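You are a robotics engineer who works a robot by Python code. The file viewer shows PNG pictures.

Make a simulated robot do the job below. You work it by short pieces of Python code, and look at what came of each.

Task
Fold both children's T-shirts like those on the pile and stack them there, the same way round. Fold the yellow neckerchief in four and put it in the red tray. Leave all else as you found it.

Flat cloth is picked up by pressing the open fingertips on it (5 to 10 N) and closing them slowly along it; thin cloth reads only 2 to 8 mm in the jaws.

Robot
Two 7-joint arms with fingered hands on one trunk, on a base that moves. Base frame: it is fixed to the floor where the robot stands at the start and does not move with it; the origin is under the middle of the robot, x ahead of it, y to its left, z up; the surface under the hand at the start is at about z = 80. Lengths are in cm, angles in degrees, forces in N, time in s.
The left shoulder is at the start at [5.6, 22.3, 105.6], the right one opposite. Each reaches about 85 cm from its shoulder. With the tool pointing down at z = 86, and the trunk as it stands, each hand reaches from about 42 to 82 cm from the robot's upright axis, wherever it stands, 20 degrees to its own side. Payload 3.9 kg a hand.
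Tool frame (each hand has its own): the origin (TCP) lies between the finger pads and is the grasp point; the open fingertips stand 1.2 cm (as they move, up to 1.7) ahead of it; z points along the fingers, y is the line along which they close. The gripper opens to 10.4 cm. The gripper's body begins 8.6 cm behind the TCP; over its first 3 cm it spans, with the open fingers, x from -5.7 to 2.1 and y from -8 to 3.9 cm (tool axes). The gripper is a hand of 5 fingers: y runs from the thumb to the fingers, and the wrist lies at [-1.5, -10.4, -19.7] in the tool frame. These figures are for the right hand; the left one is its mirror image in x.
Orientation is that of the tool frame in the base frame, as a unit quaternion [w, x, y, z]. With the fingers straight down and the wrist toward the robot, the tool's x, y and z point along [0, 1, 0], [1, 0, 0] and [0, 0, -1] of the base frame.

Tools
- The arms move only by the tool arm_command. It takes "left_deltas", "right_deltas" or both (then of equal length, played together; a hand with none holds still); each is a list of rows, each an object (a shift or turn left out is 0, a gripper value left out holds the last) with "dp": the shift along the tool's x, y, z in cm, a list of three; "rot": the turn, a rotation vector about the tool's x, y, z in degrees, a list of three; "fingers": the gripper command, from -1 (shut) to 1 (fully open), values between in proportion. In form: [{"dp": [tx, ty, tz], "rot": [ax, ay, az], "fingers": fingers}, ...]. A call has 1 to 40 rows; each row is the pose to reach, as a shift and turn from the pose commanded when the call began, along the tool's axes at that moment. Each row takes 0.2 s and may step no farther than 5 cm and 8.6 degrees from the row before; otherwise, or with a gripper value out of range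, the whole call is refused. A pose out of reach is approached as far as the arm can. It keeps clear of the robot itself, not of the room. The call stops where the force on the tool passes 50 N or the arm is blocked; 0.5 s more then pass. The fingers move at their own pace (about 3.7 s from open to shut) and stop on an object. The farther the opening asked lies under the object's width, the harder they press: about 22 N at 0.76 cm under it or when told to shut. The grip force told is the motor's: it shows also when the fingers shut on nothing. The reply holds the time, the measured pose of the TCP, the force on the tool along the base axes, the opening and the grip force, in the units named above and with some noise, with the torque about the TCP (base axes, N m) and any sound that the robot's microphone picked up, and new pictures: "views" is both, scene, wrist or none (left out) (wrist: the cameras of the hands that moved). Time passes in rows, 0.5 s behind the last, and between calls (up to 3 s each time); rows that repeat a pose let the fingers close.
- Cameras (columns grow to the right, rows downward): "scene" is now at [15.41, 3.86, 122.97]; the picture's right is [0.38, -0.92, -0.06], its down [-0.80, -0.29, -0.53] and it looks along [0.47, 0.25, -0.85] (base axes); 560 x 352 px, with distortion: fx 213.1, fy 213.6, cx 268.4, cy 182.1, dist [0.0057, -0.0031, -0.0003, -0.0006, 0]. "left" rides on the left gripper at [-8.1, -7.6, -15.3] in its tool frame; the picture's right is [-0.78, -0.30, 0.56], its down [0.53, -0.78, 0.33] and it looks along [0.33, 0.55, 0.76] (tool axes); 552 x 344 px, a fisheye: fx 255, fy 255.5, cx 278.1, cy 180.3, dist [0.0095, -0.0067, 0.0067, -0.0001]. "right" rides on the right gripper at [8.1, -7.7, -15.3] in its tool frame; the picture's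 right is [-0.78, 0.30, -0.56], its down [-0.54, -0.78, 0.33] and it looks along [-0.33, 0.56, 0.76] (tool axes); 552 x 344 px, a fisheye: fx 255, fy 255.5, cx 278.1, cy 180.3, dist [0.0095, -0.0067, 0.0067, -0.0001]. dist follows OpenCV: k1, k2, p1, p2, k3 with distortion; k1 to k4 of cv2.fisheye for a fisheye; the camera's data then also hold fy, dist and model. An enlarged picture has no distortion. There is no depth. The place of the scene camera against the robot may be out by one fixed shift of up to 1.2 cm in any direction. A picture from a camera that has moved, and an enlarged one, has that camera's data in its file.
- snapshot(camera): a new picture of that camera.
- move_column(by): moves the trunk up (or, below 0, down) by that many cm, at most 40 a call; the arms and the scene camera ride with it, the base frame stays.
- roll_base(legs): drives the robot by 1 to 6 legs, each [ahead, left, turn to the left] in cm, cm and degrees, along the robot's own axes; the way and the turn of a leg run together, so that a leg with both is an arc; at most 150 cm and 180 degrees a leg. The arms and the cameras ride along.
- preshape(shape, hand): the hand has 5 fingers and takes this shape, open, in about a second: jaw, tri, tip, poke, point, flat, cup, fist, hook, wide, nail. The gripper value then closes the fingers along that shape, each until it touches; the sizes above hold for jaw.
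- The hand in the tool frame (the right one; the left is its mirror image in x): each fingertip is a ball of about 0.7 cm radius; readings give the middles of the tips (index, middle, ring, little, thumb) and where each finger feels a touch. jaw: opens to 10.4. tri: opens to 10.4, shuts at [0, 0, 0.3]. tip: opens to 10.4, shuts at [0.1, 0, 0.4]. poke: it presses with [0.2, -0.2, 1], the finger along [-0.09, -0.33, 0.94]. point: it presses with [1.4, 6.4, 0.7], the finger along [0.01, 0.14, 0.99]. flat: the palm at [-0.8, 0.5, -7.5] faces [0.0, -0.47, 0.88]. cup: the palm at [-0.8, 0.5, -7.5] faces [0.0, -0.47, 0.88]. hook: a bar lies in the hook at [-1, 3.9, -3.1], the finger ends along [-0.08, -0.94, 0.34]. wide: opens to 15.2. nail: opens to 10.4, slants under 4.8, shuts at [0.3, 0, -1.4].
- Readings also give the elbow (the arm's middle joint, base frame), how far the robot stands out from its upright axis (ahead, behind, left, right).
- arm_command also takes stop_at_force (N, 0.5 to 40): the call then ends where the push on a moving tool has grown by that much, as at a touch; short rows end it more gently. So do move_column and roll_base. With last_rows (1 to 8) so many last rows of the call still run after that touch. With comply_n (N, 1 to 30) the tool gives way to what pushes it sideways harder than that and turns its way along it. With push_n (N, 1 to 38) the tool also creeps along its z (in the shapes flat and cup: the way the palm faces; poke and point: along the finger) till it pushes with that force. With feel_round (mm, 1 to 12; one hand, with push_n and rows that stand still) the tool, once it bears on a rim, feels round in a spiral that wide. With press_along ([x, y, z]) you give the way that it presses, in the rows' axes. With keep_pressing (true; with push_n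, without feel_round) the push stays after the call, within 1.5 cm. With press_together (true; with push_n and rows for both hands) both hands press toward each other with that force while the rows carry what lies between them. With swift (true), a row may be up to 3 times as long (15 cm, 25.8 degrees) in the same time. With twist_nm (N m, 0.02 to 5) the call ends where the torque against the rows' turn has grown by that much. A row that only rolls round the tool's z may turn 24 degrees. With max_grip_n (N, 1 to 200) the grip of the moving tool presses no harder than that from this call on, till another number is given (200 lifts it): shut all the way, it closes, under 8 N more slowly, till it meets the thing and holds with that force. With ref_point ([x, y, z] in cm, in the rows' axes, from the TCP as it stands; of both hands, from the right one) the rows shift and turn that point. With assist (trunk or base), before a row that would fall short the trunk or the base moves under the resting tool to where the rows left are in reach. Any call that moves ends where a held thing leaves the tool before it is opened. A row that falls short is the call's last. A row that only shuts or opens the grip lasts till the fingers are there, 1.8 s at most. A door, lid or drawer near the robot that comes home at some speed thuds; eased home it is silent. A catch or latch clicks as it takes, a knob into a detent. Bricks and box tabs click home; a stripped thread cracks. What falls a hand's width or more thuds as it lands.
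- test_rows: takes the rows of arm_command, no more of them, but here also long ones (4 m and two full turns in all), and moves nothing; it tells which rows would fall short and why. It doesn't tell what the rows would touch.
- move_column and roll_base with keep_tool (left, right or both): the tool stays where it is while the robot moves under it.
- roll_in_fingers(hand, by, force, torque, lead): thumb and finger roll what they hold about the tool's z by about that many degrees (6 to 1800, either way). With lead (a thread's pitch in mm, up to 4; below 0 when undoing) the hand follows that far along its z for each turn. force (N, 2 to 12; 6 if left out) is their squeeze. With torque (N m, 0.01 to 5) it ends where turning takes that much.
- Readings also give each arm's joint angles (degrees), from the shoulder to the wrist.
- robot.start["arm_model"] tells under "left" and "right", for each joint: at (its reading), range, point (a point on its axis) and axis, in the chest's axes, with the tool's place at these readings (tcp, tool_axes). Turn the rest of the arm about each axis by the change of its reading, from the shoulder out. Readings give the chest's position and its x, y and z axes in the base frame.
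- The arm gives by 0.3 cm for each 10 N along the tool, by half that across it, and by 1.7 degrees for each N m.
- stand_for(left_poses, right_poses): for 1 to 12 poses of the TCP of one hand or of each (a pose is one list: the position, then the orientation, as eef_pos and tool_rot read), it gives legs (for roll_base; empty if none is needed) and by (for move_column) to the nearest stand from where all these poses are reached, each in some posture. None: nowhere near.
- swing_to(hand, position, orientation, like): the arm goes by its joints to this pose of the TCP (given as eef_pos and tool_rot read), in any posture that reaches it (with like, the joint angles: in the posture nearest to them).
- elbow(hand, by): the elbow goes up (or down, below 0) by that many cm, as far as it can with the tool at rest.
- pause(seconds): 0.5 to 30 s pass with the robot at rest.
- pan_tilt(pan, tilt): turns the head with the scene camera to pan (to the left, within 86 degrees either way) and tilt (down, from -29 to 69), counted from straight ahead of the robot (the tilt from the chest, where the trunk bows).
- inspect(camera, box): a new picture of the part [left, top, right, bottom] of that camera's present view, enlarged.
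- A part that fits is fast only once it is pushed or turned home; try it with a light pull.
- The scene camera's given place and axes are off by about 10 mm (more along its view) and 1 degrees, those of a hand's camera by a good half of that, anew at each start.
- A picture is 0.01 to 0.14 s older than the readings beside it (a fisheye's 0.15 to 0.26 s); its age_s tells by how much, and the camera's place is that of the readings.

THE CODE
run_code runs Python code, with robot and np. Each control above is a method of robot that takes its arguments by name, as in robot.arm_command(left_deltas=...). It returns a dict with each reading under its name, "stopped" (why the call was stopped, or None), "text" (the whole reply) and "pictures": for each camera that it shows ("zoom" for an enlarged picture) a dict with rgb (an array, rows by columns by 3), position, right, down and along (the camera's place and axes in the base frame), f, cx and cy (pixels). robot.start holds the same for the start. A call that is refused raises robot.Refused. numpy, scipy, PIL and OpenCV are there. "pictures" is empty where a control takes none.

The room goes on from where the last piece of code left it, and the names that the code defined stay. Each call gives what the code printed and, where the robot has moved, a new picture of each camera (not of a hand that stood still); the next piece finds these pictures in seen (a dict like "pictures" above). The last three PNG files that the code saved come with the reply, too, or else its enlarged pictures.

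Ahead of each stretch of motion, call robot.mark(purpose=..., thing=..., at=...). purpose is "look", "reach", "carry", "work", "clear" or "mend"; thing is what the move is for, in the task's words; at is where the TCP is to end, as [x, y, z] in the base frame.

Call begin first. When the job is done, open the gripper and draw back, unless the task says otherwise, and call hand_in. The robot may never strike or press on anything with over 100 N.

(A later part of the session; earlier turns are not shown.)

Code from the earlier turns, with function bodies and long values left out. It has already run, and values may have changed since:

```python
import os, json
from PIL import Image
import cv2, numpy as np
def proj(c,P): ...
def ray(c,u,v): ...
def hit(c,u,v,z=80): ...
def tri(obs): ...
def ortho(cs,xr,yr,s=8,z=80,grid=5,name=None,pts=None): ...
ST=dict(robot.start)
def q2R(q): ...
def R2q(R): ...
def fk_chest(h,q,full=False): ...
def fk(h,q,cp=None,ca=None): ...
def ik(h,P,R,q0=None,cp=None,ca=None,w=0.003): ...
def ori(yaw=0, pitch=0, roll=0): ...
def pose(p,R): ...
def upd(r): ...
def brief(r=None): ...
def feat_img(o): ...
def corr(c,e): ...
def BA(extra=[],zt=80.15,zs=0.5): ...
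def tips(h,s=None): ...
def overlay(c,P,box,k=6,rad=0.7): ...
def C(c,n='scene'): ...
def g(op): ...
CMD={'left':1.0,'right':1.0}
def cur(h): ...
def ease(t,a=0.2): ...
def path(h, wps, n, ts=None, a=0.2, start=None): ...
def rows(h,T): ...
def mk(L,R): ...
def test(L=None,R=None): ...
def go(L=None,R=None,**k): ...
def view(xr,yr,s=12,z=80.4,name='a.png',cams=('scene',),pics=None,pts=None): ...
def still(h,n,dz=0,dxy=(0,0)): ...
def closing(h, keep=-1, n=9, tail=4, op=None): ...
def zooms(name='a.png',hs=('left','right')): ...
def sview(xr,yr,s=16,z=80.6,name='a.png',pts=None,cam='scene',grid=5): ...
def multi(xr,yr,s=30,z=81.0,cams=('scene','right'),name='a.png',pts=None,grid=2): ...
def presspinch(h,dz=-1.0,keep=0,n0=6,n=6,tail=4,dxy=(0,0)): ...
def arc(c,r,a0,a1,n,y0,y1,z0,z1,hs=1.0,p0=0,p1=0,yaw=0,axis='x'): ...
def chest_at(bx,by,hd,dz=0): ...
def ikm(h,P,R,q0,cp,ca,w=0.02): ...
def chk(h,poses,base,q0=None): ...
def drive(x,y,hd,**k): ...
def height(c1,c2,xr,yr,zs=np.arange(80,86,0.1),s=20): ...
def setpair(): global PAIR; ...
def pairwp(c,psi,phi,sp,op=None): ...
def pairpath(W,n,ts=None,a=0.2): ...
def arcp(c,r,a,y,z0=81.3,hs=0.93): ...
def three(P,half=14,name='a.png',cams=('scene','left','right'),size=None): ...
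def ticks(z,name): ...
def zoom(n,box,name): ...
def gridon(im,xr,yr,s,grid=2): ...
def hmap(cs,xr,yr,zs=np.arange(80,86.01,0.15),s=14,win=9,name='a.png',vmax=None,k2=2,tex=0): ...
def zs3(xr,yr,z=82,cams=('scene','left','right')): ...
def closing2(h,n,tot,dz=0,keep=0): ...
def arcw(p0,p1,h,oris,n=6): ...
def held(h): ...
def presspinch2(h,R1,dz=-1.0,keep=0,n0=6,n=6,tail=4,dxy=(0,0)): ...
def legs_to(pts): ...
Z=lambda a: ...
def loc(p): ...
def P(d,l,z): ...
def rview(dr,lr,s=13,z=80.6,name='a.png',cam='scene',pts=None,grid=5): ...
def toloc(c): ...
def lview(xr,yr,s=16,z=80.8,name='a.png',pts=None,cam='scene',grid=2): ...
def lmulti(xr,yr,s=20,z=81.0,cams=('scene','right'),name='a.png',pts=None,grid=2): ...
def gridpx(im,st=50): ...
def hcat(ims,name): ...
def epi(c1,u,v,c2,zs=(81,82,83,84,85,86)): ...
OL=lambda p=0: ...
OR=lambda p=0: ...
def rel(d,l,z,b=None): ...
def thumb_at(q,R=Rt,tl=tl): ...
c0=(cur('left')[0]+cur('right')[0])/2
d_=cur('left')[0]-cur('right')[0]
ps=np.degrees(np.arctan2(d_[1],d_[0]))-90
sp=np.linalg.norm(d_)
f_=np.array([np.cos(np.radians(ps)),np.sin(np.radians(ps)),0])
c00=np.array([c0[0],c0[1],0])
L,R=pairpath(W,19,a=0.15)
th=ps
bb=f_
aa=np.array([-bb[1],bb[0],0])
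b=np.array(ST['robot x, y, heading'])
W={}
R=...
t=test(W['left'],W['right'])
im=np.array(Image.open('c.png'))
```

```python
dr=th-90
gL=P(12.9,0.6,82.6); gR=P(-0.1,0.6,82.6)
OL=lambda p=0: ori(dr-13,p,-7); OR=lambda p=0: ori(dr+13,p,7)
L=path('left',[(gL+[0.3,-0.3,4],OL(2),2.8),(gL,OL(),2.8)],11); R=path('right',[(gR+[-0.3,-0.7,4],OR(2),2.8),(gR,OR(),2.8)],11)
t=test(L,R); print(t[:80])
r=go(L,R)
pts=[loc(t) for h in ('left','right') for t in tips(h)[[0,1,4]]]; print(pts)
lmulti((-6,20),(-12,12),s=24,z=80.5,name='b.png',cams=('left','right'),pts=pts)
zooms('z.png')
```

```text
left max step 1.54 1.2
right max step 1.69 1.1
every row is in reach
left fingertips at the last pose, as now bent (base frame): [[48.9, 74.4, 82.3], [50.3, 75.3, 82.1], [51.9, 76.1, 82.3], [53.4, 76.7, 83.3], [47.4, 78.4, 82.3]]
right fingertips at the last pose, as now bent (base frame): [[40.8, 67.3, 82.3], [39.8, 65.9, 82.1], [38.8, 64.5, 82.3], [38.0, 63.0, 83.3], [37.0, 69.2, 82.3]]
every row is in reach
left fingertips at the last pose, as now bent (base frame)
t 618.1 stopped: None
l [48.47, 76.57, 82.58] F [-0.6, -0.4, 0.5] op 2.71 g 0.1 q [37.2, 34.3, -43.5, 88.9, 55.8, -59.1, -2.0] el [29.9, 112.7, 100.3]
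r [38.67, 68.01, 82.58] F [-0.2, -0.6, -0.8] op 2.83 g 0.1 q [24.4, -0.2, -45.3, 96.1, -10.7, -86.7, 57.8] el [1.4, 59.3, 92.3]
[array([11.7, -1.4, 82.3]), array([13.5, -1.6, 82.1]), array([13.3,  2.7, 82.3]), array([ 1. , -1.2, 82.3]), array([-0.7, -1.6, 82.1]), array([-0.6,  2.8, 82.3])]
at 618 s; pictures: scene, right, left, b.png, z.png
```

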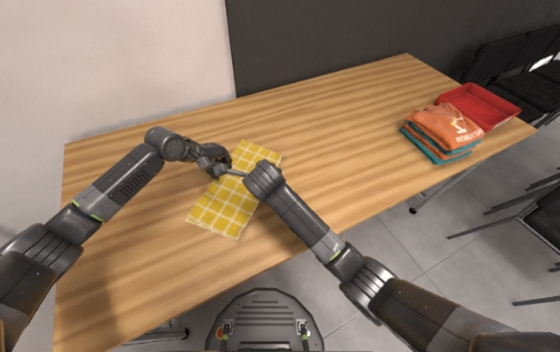

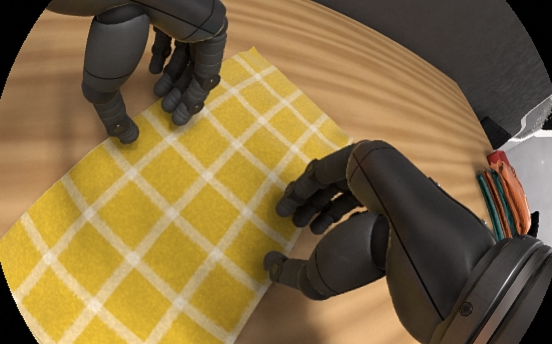

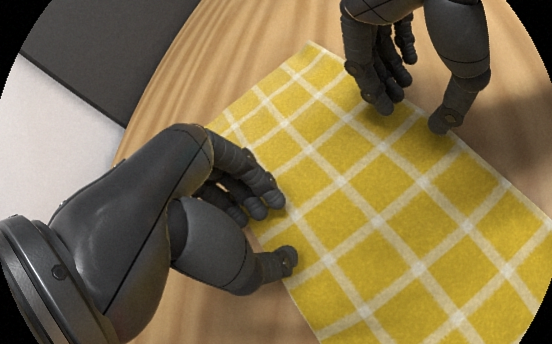

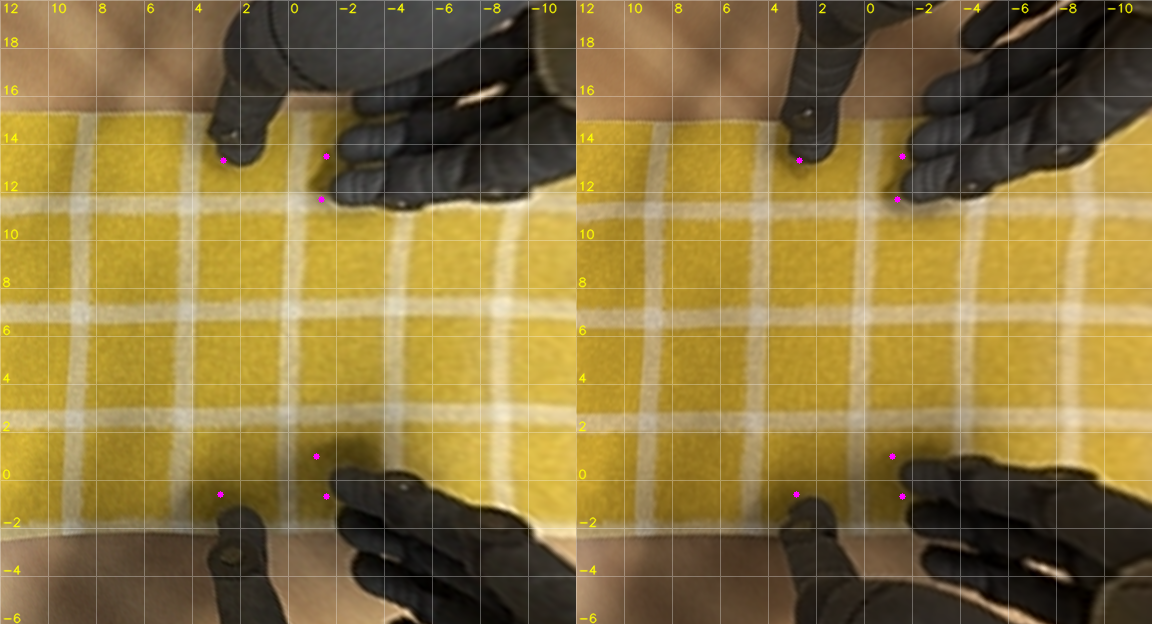

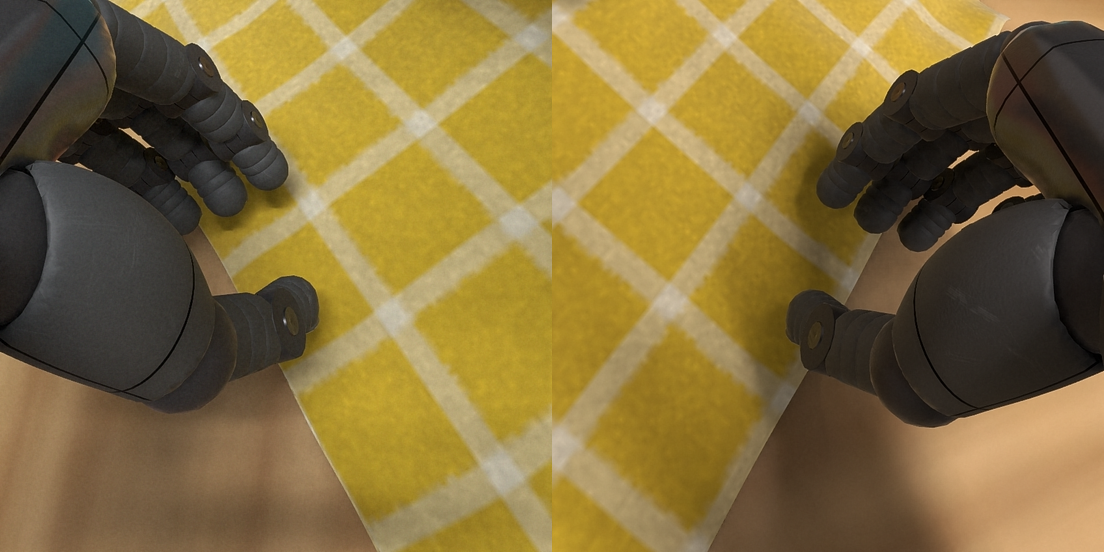

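```python
r=go(presspinch('left',dz=-1.1,keep=0,n0=6,n=7,dxy=tuple((-0.1*bb)[:2])),presspinch('right',dz=-1.1,keep=0,n0=6,n=7,dxy=tuple((0.1*bb)[:2])),push_n=8)
print(held('left'),held('right'))
if held('left') and held('right'):
    robot.mark(purpose='work',thing='yellow neckerchief: second fold',at=[43,72,112])
    setpair(); c0=(cur('left')[0]+cur('right')[0])/2; d_=cur('left')[0]-cur('right')[0]; ps=np.degrees(np.arctan2(d_[1],d_[0]))-90; sp=np.linalg.norm(d_)
    L,R=pairpath([(c0+[0,0,7.5],ps,3,sp)],6)
    r=go(L,R)
lmulti((-6,22),(-22,22),s=15,z=80.5,cams=('scene','left','right'),name='c.png')
zooms('z.png')
```

```text
t 621.3 stopped: stopped in row 12 (left hand): the held thing left the tool; the commanded pose is now the measured one
l [48.39, 76.17, 81.25] F [-0.1, -0.6, 2.0] op 0.46 g 20.6 q [36.2, 33.4, -43.9, 87.4, 54.9, -56.8, -2.9] el [29.5, 112.4, 99.7]
r [39.13, 68.06, 81.35] F [0.9, -1.1, 3.2] op 0.64 g 21.9 q [23.9, -0.4, -45.7, 93.8, -11.8, -83.7, 58.4] el [1.2, 59.5, 92.2]
True True
centre [43.76 72.12 81.3 ] psi -48.8 spacing 12.31
t 622.4 stopped: stopped in row 4 (right hand): the held thing left the tool; the commanded pose is now the measured one
l [48.4, 76.24, 85.34] F [-0.4, 0.0, 0.1] op 0.0 g 16.4 q [37.6, 35.5, -42.2, 93.0, 55.5, -60.0, 0.0] el [30.0, 113.3, 100.7]
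r [39.08, 68.08, 85.34] F [0.0, -0.5, -0.9] op 0.0 g 11.0 q [25.7, -1.3, -45.1, 98.7, -12.2, -89.7, 56.2] el [2.2, 59.6, 92.7]
at 624 s; pictures: scene, right, left, c.png, z.png
```

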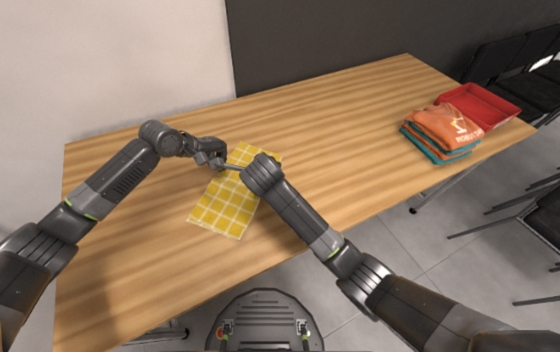

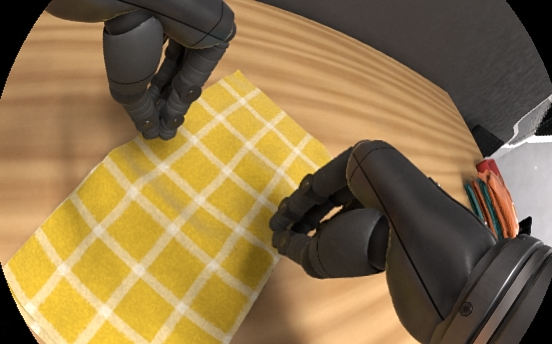

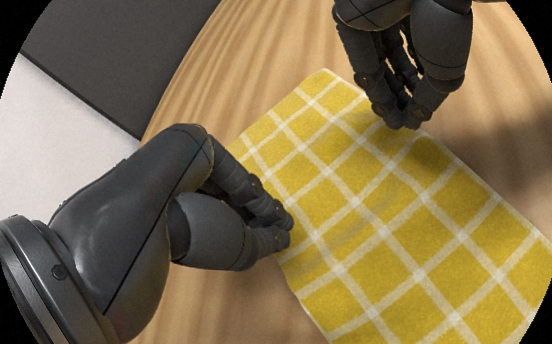

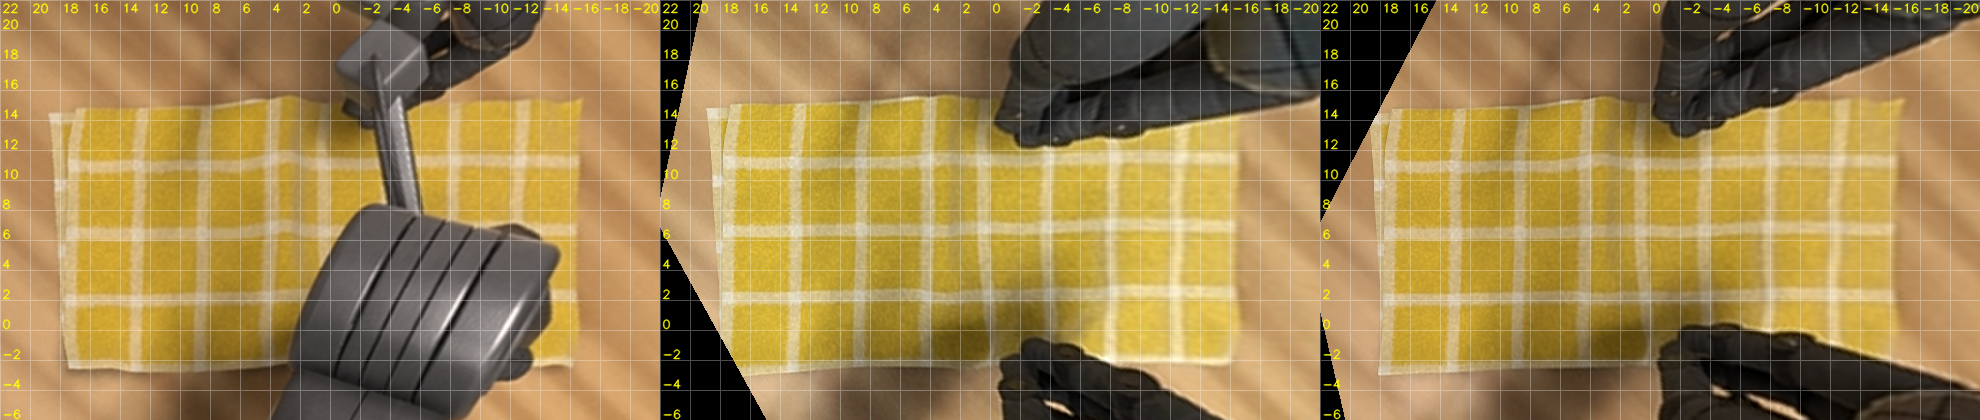

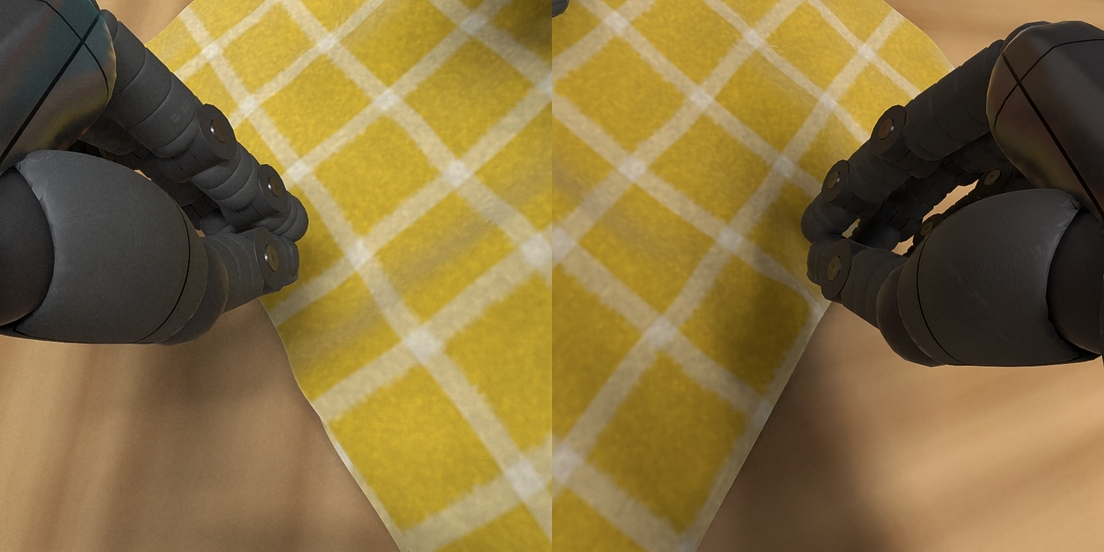

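```python
robot.mark(purpose='mend',thing='yellow neckerchief, middle line: pinch again',at=list(np.round(P(12.9,0.9,81.3),1)))
CMD['left']=-1; CMD['right']=-1
gL=P(12.9,0.9,82.5); gR=P(-0.2,0.6,82.5)
OL=lambda p=0: ori(dr-18,p,-2); OR=lambda p=0: ori(dr+18,p,2)
L=path('left',[(gL+[0,0,2],OL(2),2.8),(gL,OL(2),2.8)],9,ts=[6,9],a=0); R=path('right',[(gR+[0,0,2],OR(2),2.8),(gR,OR(2),2.8)],9,ts=[6,9],a=0)
t=test(L,R); print(t[:200])
r=go(L,R)
print(np.round(tips('left')[:,2],2),np.round(tips('right')[:,2],2))
pts=[loc(t) for h in ('left','right') for t in tips(h)[[0,1,4]]]; print(pts)
lmulti((-6,20),(-12,12),s=24,z=80.5,name='b.png',cams=('left','right'),pts=pts)
```

```text
left max step 0.84 1.1
right max step 0.84 1.1
every row is in reach
left fingertips at the last pose, as now bent (base frame): [[47.7, 76.5, 82.2], [49.4, 77.0, 82.1], [50.9, 77.5, 82.5], [52.5, 78.1, 83.6], [48.1, 77.6, 82.1]]
right fingertips at the last pose, as now bent (base frame): [[39.5, 68.2, 82.2], [38.5, 66.8, 82.2], [37.5, 65.4, 82.4], [36.9, 63.9, 83.6], [38.3, 68.1, 82.3]]
every row is in reach
left fingertips at the last pose, as now bent (base frame): [[47.7, 76.5, 82.2], [49.4, 77.0, 82.1], [50.9, 77.5, 82.5], [52.5, 78.1, 83.6], [48.1, 77.6, 82.1]]
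right fingertips 
t 626.0 stopped: None
l [48.22, 76.84, 82.49] F [0.2, -0.4, 0.0] op 2.71 g 0.1 q [36.3, 35.6, -44.5, 91.3, 54.6, -57.0, -6.8] el [29.6, 113.5, 100.3]
r [38.65, 67.92, 82.5] F [-0.1, -0.3, -0.9] op 2.85 g 0.0 q [25.4, -0.1, -47.4, 95.3, -12.0, -86.9, 53.1] el [1.8, 59.1, 92.6]
[82.15 82.13 82.53 83.64 82.16] [82.26 82.15 82.47 83.7  82.14]
[array([11.6, -0.9, 82.2]), array([13.3, -1.4, 82.1]), array([13.5,  2.9, 82.2]), array([ 1.1, -1.2, 82.3]), array([-0.6, -1.7, 82.2]), array([-0.9,  2.7, 82.1])]
at 626 s; pictures: scene, right, left, b.png
```

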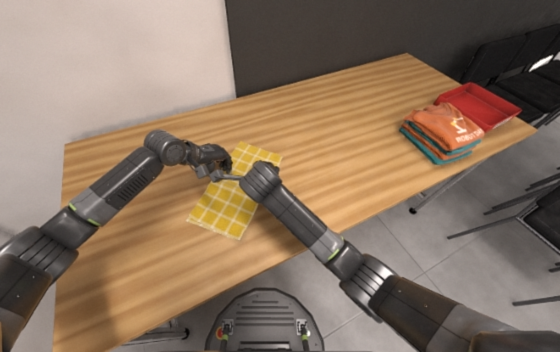

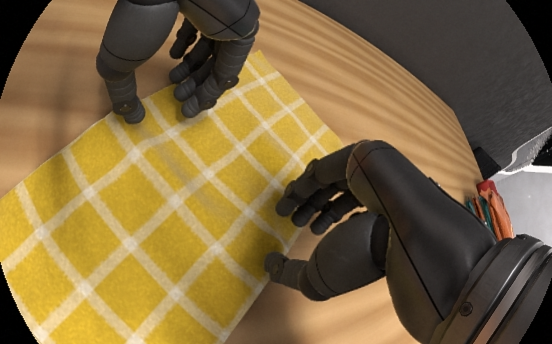

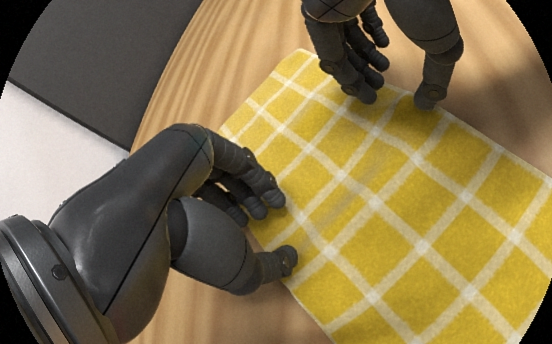

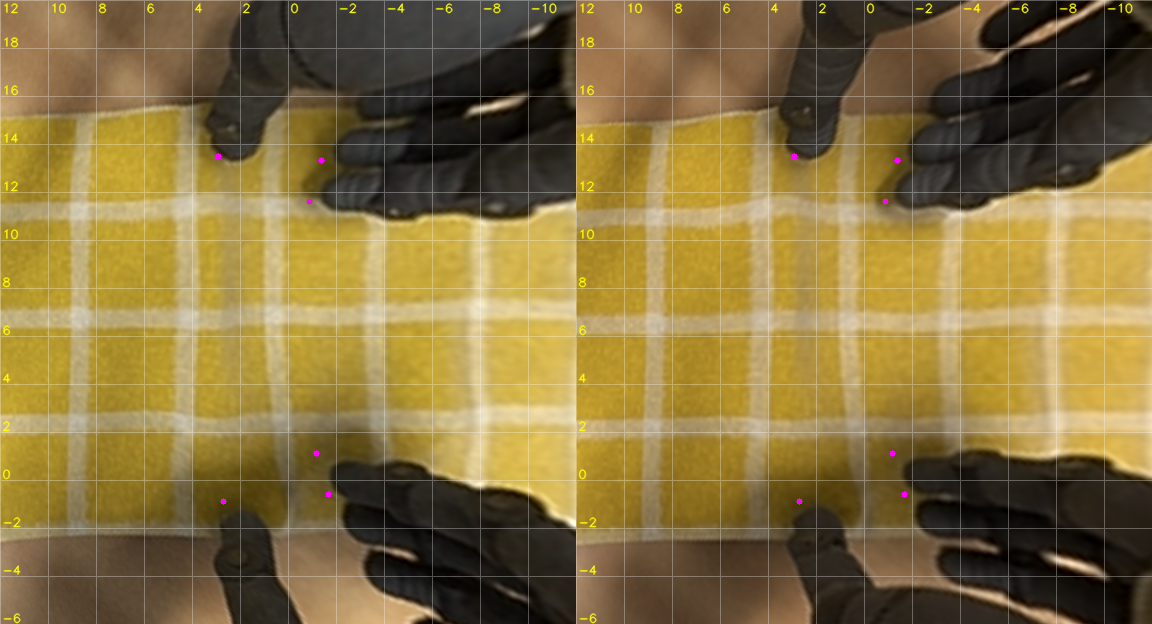

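```python
r=go(presspinch('left',dz=-1.0,keep=0,n0=6,n=9,dxy=tuple((0.2*aa)[:2])),presspinch('right',dz=-1.0,keep=0,n0=6,n=9,dxy=tuple((0.1*bb)[:2])),push_n=7)
print(held('left'),held('right'))
lmulti((-6,22),(-22,22),s=15,z=80.5,cams=('scene','left','right'),name='c.png')
zooms('z.png')
```

```text
t 631.2 stopped: None
l [48.06, 76.81, 81.26] F [-1.9, -2.0, 7.6] op 0.53 g 22.5 q [35.2, 35.2, -44.7, 90.0, 54.3, -54.8, -7.9] el [29.2, 113.4, 99.8]
r [38.9, 68.13, 81.16] F [2.3, 1.0, 6.9] op 0.78 g 22.2 q [24.6, -0.2, -47.7, 93.1, -12.9, -83.8, 54.0] el [1.5, 59.3, 92.4]
True True
at 631 s; pictures: scene, right, left, c.png, z.png
```

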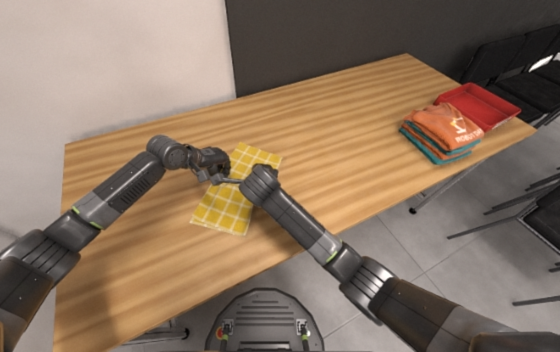

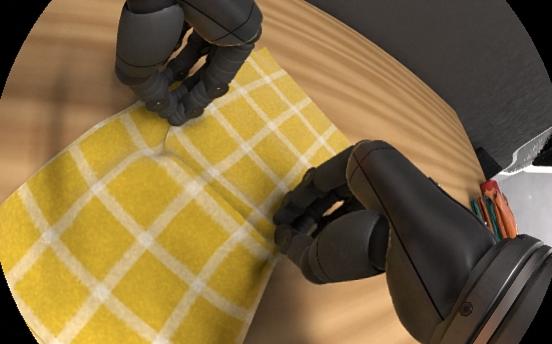

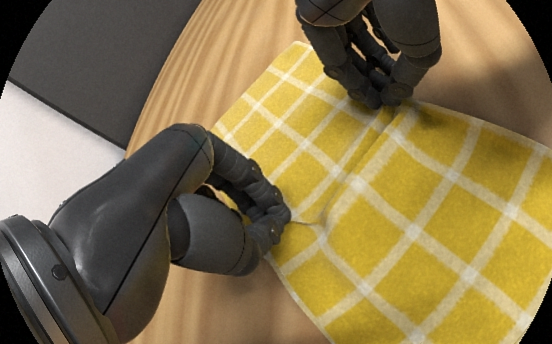

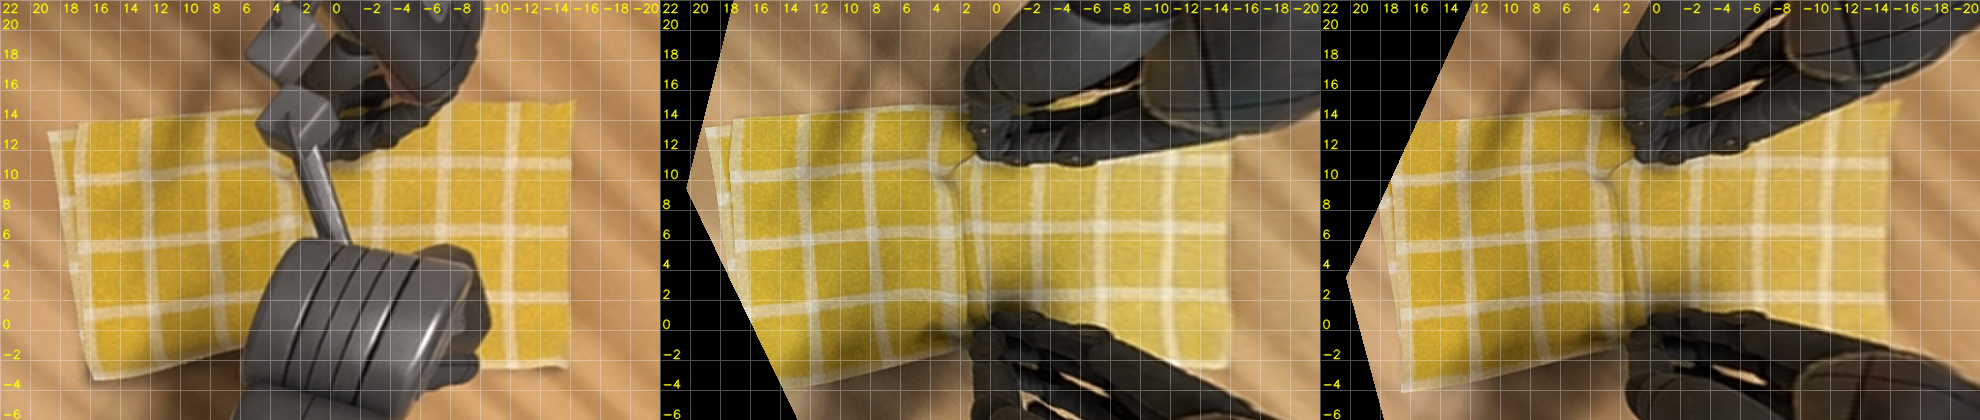

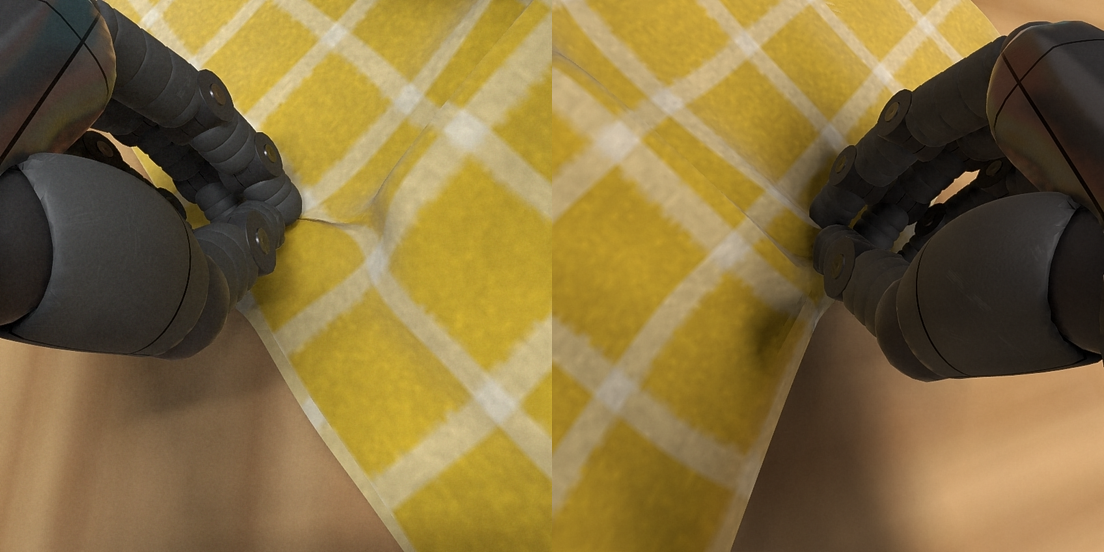

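```python
setpair(); c0=(cur('left')[0]+cur('right')[0])/2; d_=cur('left')[0]-cur('right')[0]; ps=np.degrees(np.arctan2(d_[1],d_[0]))-90; sp=np.linalg.norm(d_)
L,R=pairpath([(c0+[0,0,3.3],ps,0,sp)],5)
r=go(L,R)
lmulti((-6,22),(-22,22),s=15,z=80.5,cams=('scene','left','right'),name='c.png')
zooms('z.png')
```

```text
centre [43.48 72.47 81.21] psi -46.5 spacing 12.62
t 632.3 stopped: stopped in row 4 (left hand): the held thing left the tool; the commanded pose is now the measured one
l [48.1, 76.92, 83.22] F [-0.1, -0.4, 0.1] op 0.0 g 5.6 q [36.5, 36.0, -44.1, 92.5, 54.5, -58.0, -6.0] el [29.7, 113.7, 100.4]
r [38.74, 68.0, 83.14] F [0.0, -0.4, -1.1] op 0.44 g 21.7 q [25.5, -0.6, -46.8, 95.9, -12.1, -87.7, 52.3] el [2.0, 59.3, 92.6]
at 633 s; pictures: scene, right, left, c.png, z.png
```

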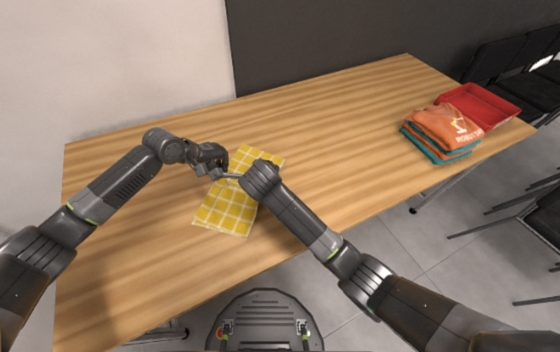

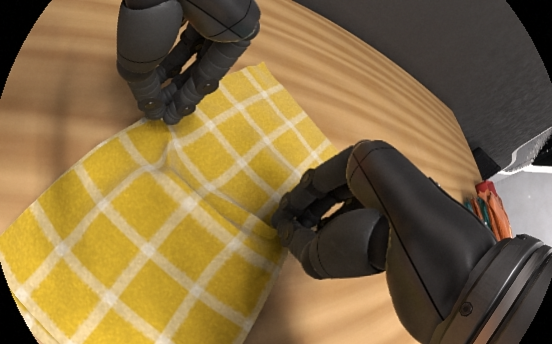

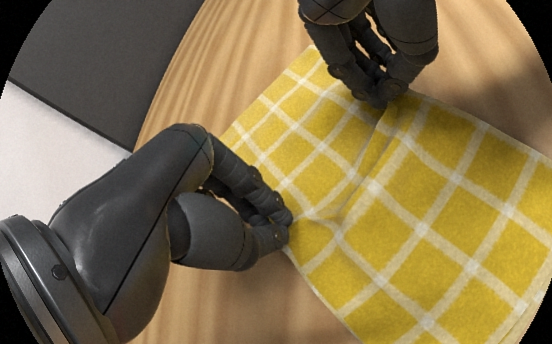

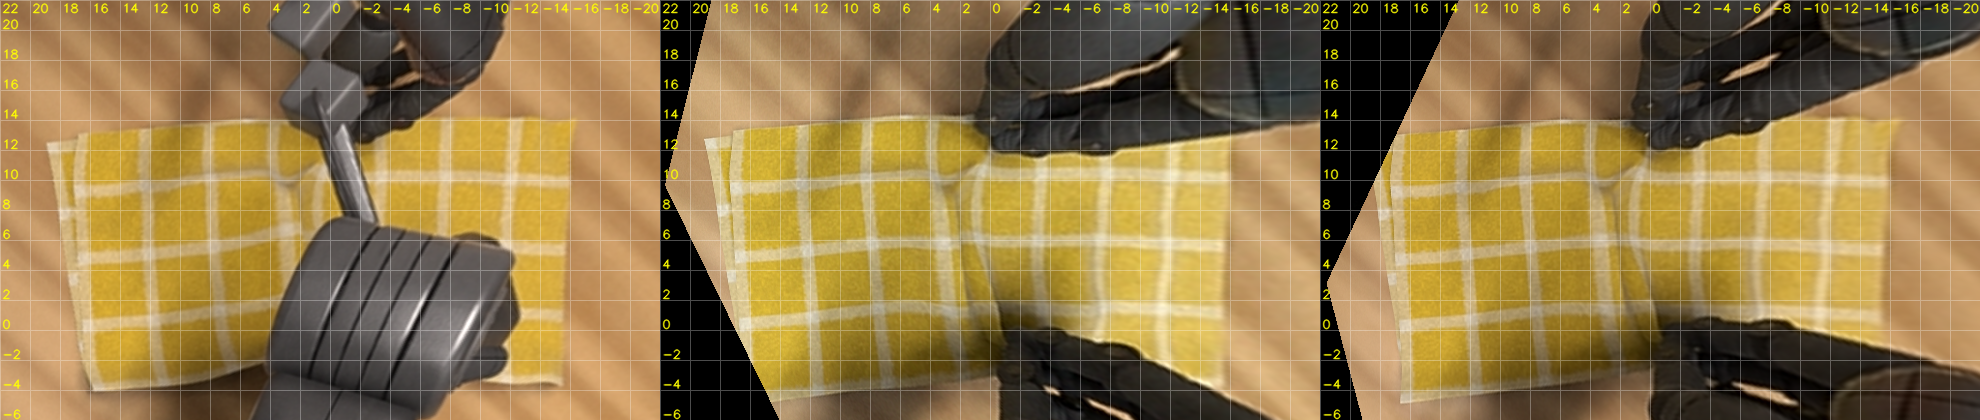

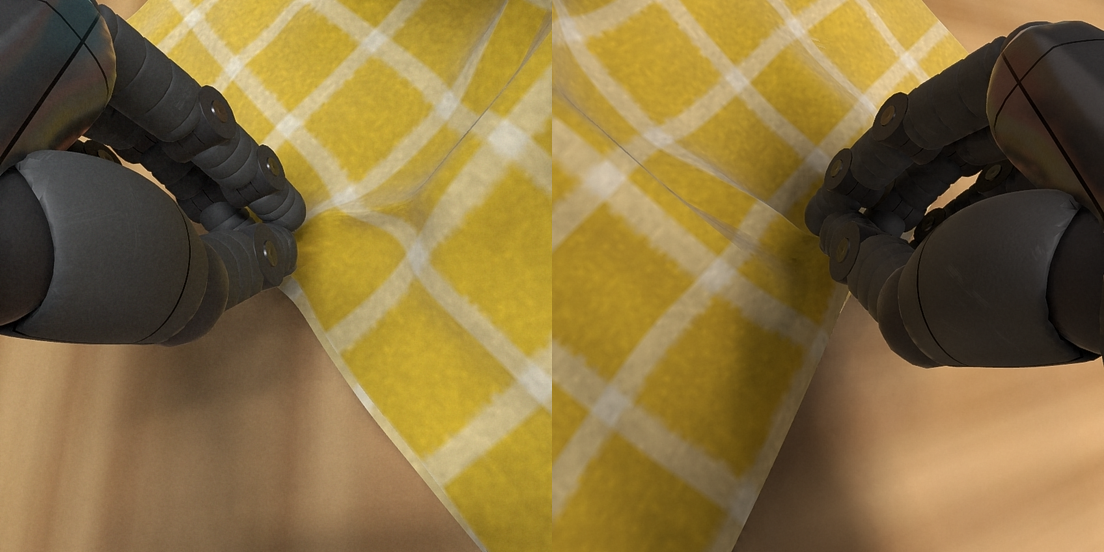

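```python
CMD['left']=-1
gL=P(12.1,1.1,82.5)
L=path('left',[(gL+[0,0,1.3],OL(2),4.2),(gL,OL(2),4.2)],10,ts=[8,10],a=0)
t=test(L,None); print(t[:100])
r=go(L,None)
print(np.round(tips('left')[:,2],2)); pts=[loc(t) for t in tips('left')[[0,1,4]]]; print(pts)
a1=lview((-6,20),(-22,22),s=20,z=80.5,name='t1.png',cam='left',pts=pts)
r=go(presspinch('left',dz=-1.0,keep=0,n0=6,n=12),None,push_n=9)
a1=lview((-6,20),(-22,22),s=20,z=80.5,name='t2.png',cam='left')
Image.fromarray(np.hstack([np.array(Image.open(f)) for f in ('t1.png','t2.png')])).save('a.png'); [os.remove(f) for f in ('t1.png','t2.png')]
zooms('z.png')
```

```text
left max step 0.85 0.0
every row is in reach
left fingertips at the last pose, as now bent (base frame): [[47.2, 75.7, 82.1], [48.7, 76.4, 82.2], [50.1, 77.3, 82.5], [51.6, 77.7, 83.6], [47.5, 76.9, 82.3]]
every row is in reach
left fingertips at the last pose, as now bent (base frame): [[47.2, 75.7, 82.1
t 636.5 stopped: None
l [47.58, 76.48, 82.54] F [-0.2, -0.1, 0.4] op 4.03 g 0.1 q [35.9, 35.3, -44.6, 92.5, 53.4, -57.4, -5.5] el [29.4, 113.4, 100.1]
r [38.71, 68.0, 83.13] F [0.0, -0.4, -0.9] op 0.37 g 22.1 q [25.5, -0.6, -46.8, 95.9, -12.2, -87.8, 52.3] el [2.0, 59.3, 92.6]
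[82.3  82.2  82.52 83.66 82.18]
[array([10.7, -1.5, 82.3]), array([12.3, -1.9, 82.2]), array([13.1,  3.8, 82.2])]
t 643.1 stopped: None
l [47.76, 76.29, 81.21] F [0.7, -0.2, 10.3] op 0.67 g 22.3 q [34.9, 34.6, -44.8, 90.5, 53.0, -54.9, -6.8] el [29.1, 113.2, 99.6]
r [38.66, 68.03, 83.17] F [0.0, -0.3, -1.0] op 0.37 g 21.7 q [25.5, -0.7, -46.9, 95.9, -12.2, -87.8, 52.3] el [2.0, 59.4, 92.6]
at 643 s; pictures: scene, left, a.png, z.png
```

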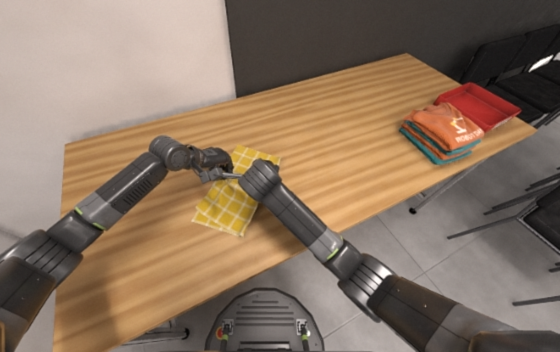

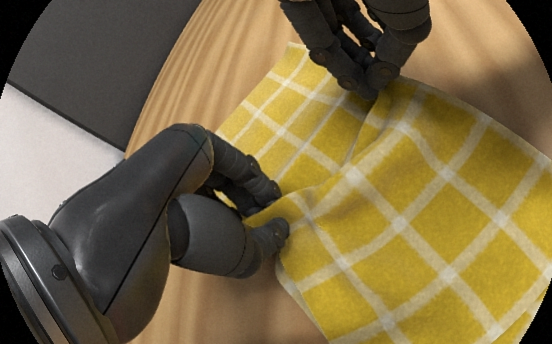

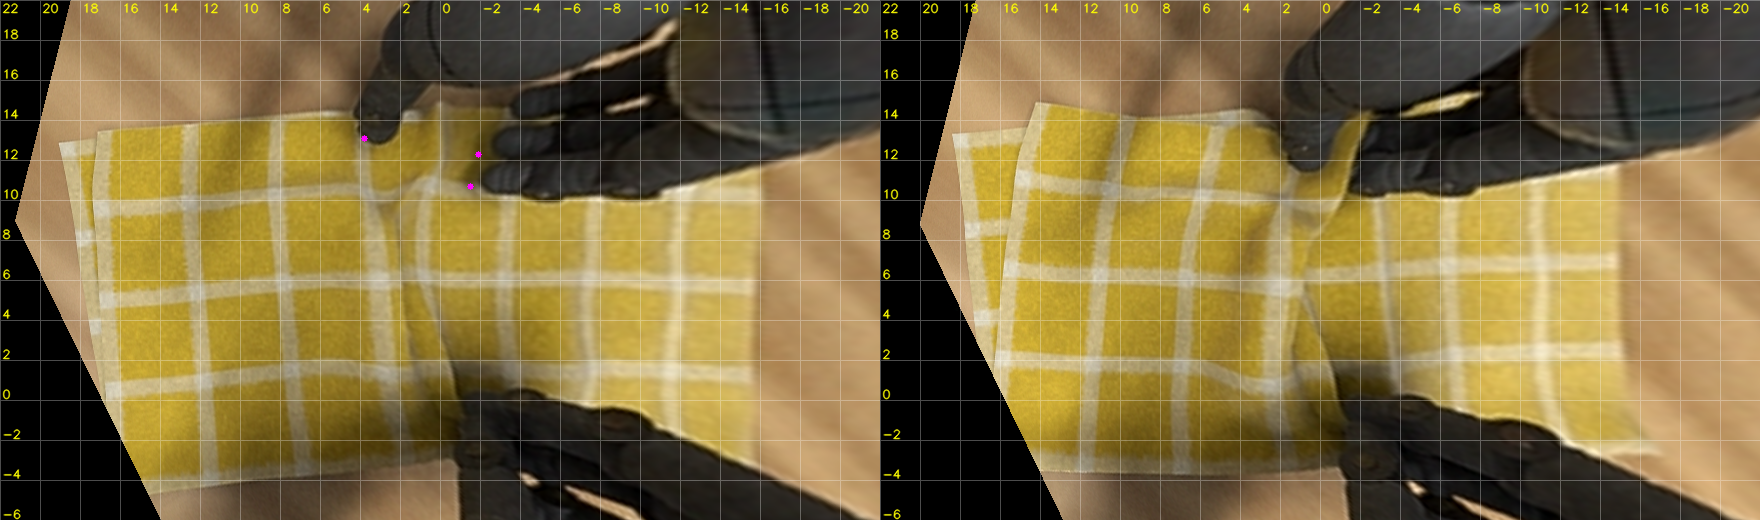

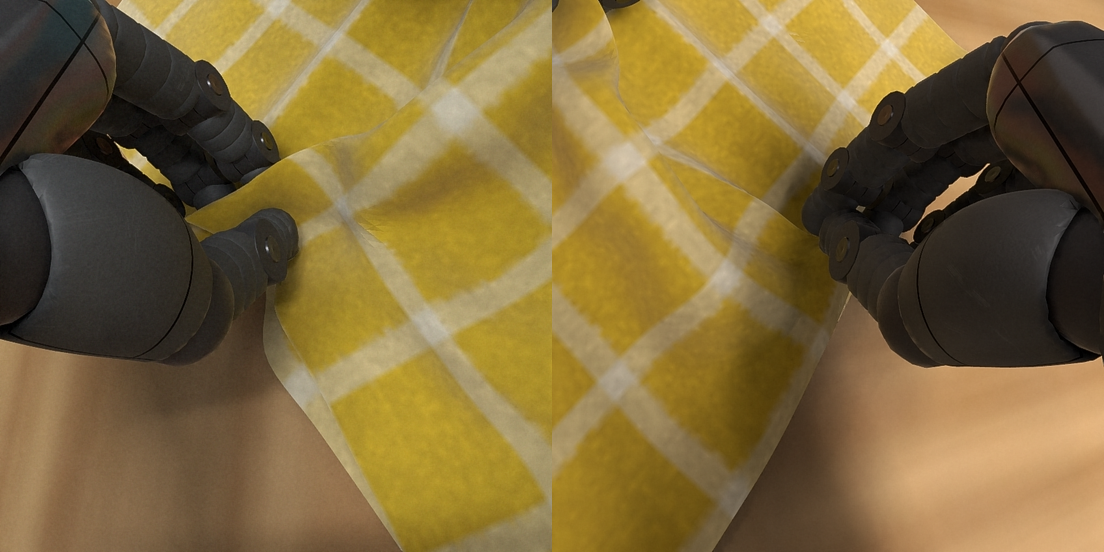

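```python
pl,Rl=cur('left'); pr,Rr=cur('right')
L=path('left',[((pl[0],pl[1],86.3),Rl,None)],6); R=path('right',[((pr[0],pr[1],85.8),Rr,None)],6)
r=go(L,R)
lmulti((-6,22),(-22,22),s=15,z=80.5,cams=('scene','left','right'),name='c.png')
z2=[robot.inspect(camera=h,box=b_)['pictures']['zoom']['rgb'] for h,b_ in (('left',[200,120,480,344]),('right',[20,40,300,264]))]
Image.fromarray(np.hstack(z2)).save('z.png')
```

```text
t 645.3 stopped: None
l [47.5, 76.35, 85.64] F [-0.1, 0.0, 0.0] op 0.53 g 22.0 q [38.0, 36.1, -43.6, 95.8, 54.1, -61.5, -3.1] el [30.2, 113.5, 100.9]
r [38.77, 67.96, 85.78] F [-0.1, -0.2, -1.1] op 0.37 g 21.9 q [27.1, -1.5, -45.9, 98.6, -11.5, -91.9, 50.6] el [2.9, 59.4, 93.1]
at 645 s; pictures: scene, right, left, c.png, z.png
```

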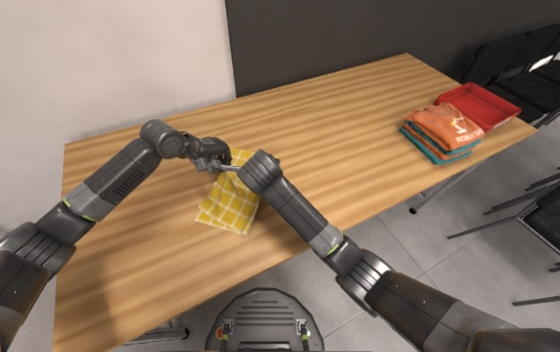

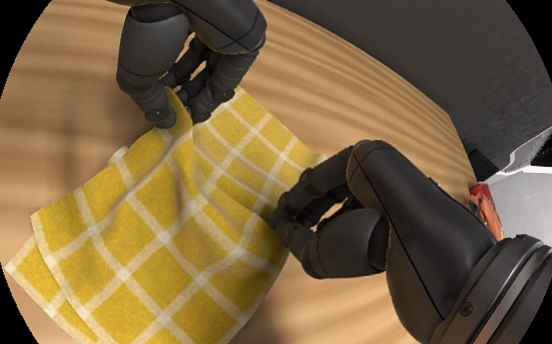

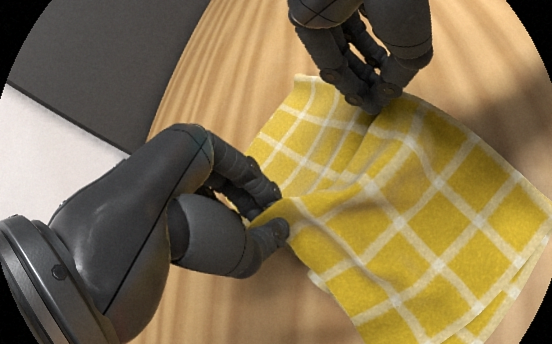

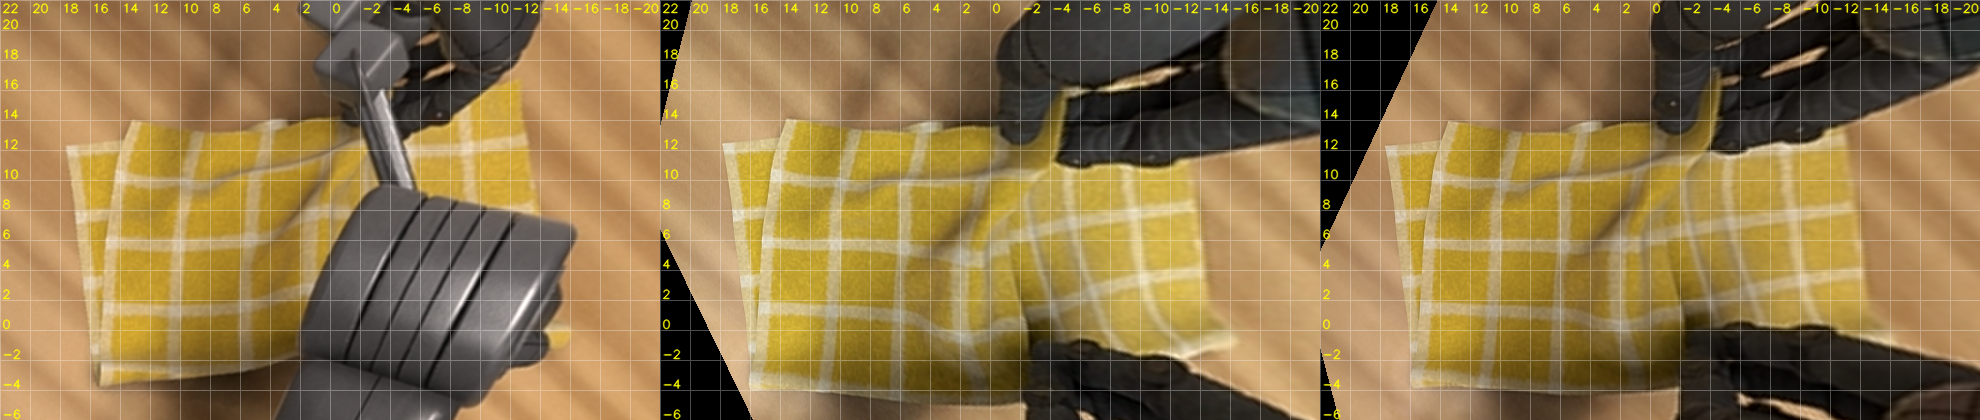

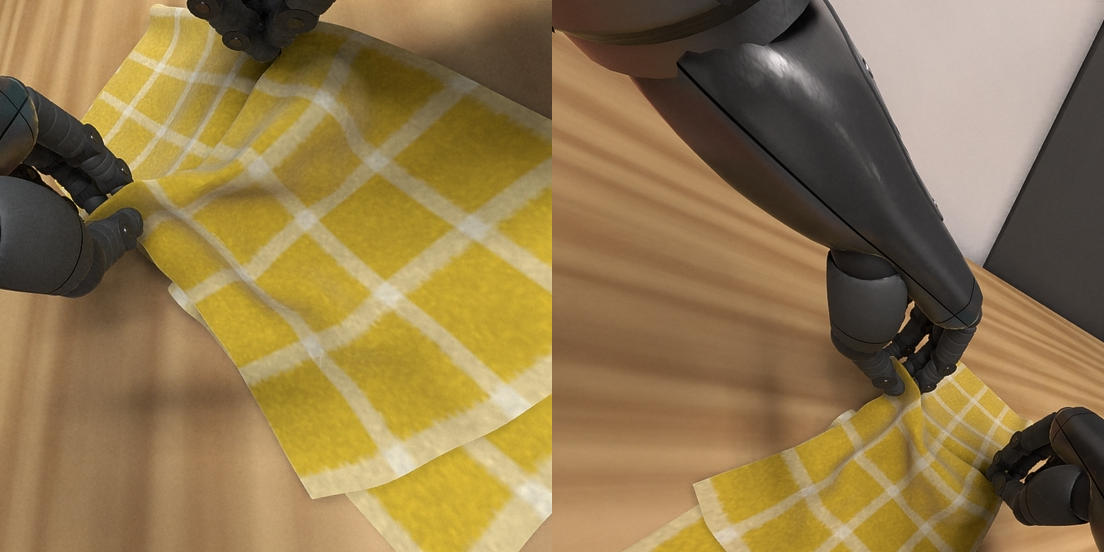

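```python
zl=robot.inspect(camera='left',box=[260,215,380,335])['pictures']['zoom']; zr=robot.inspect(camera='right',box=[70,90,190,210])['pictures']['zoom']; zs_=robot.inspect(camera='scene',box=[185,140,275,240])['pictures']['zoom']
hcat([zl['rgb'],zr['rgb'],zs_['rgb']],'z.png')
cl=toloc(C(seen['left'],'left')); cr=toloc(C(seen['right'],'right'))
print(tri([(cl,309,272),(cr,122,147)]), loc(cur('left')[0]), loc(cur('right')[0]))
```

```text
(array([12.84,  4.26, 82.9 ]), [0.1017857534148286, 0.10178575341483526]) [12.   1.  85.6] [-0.1  0.5 85.8]
at 645 s; pictures: z.png
```

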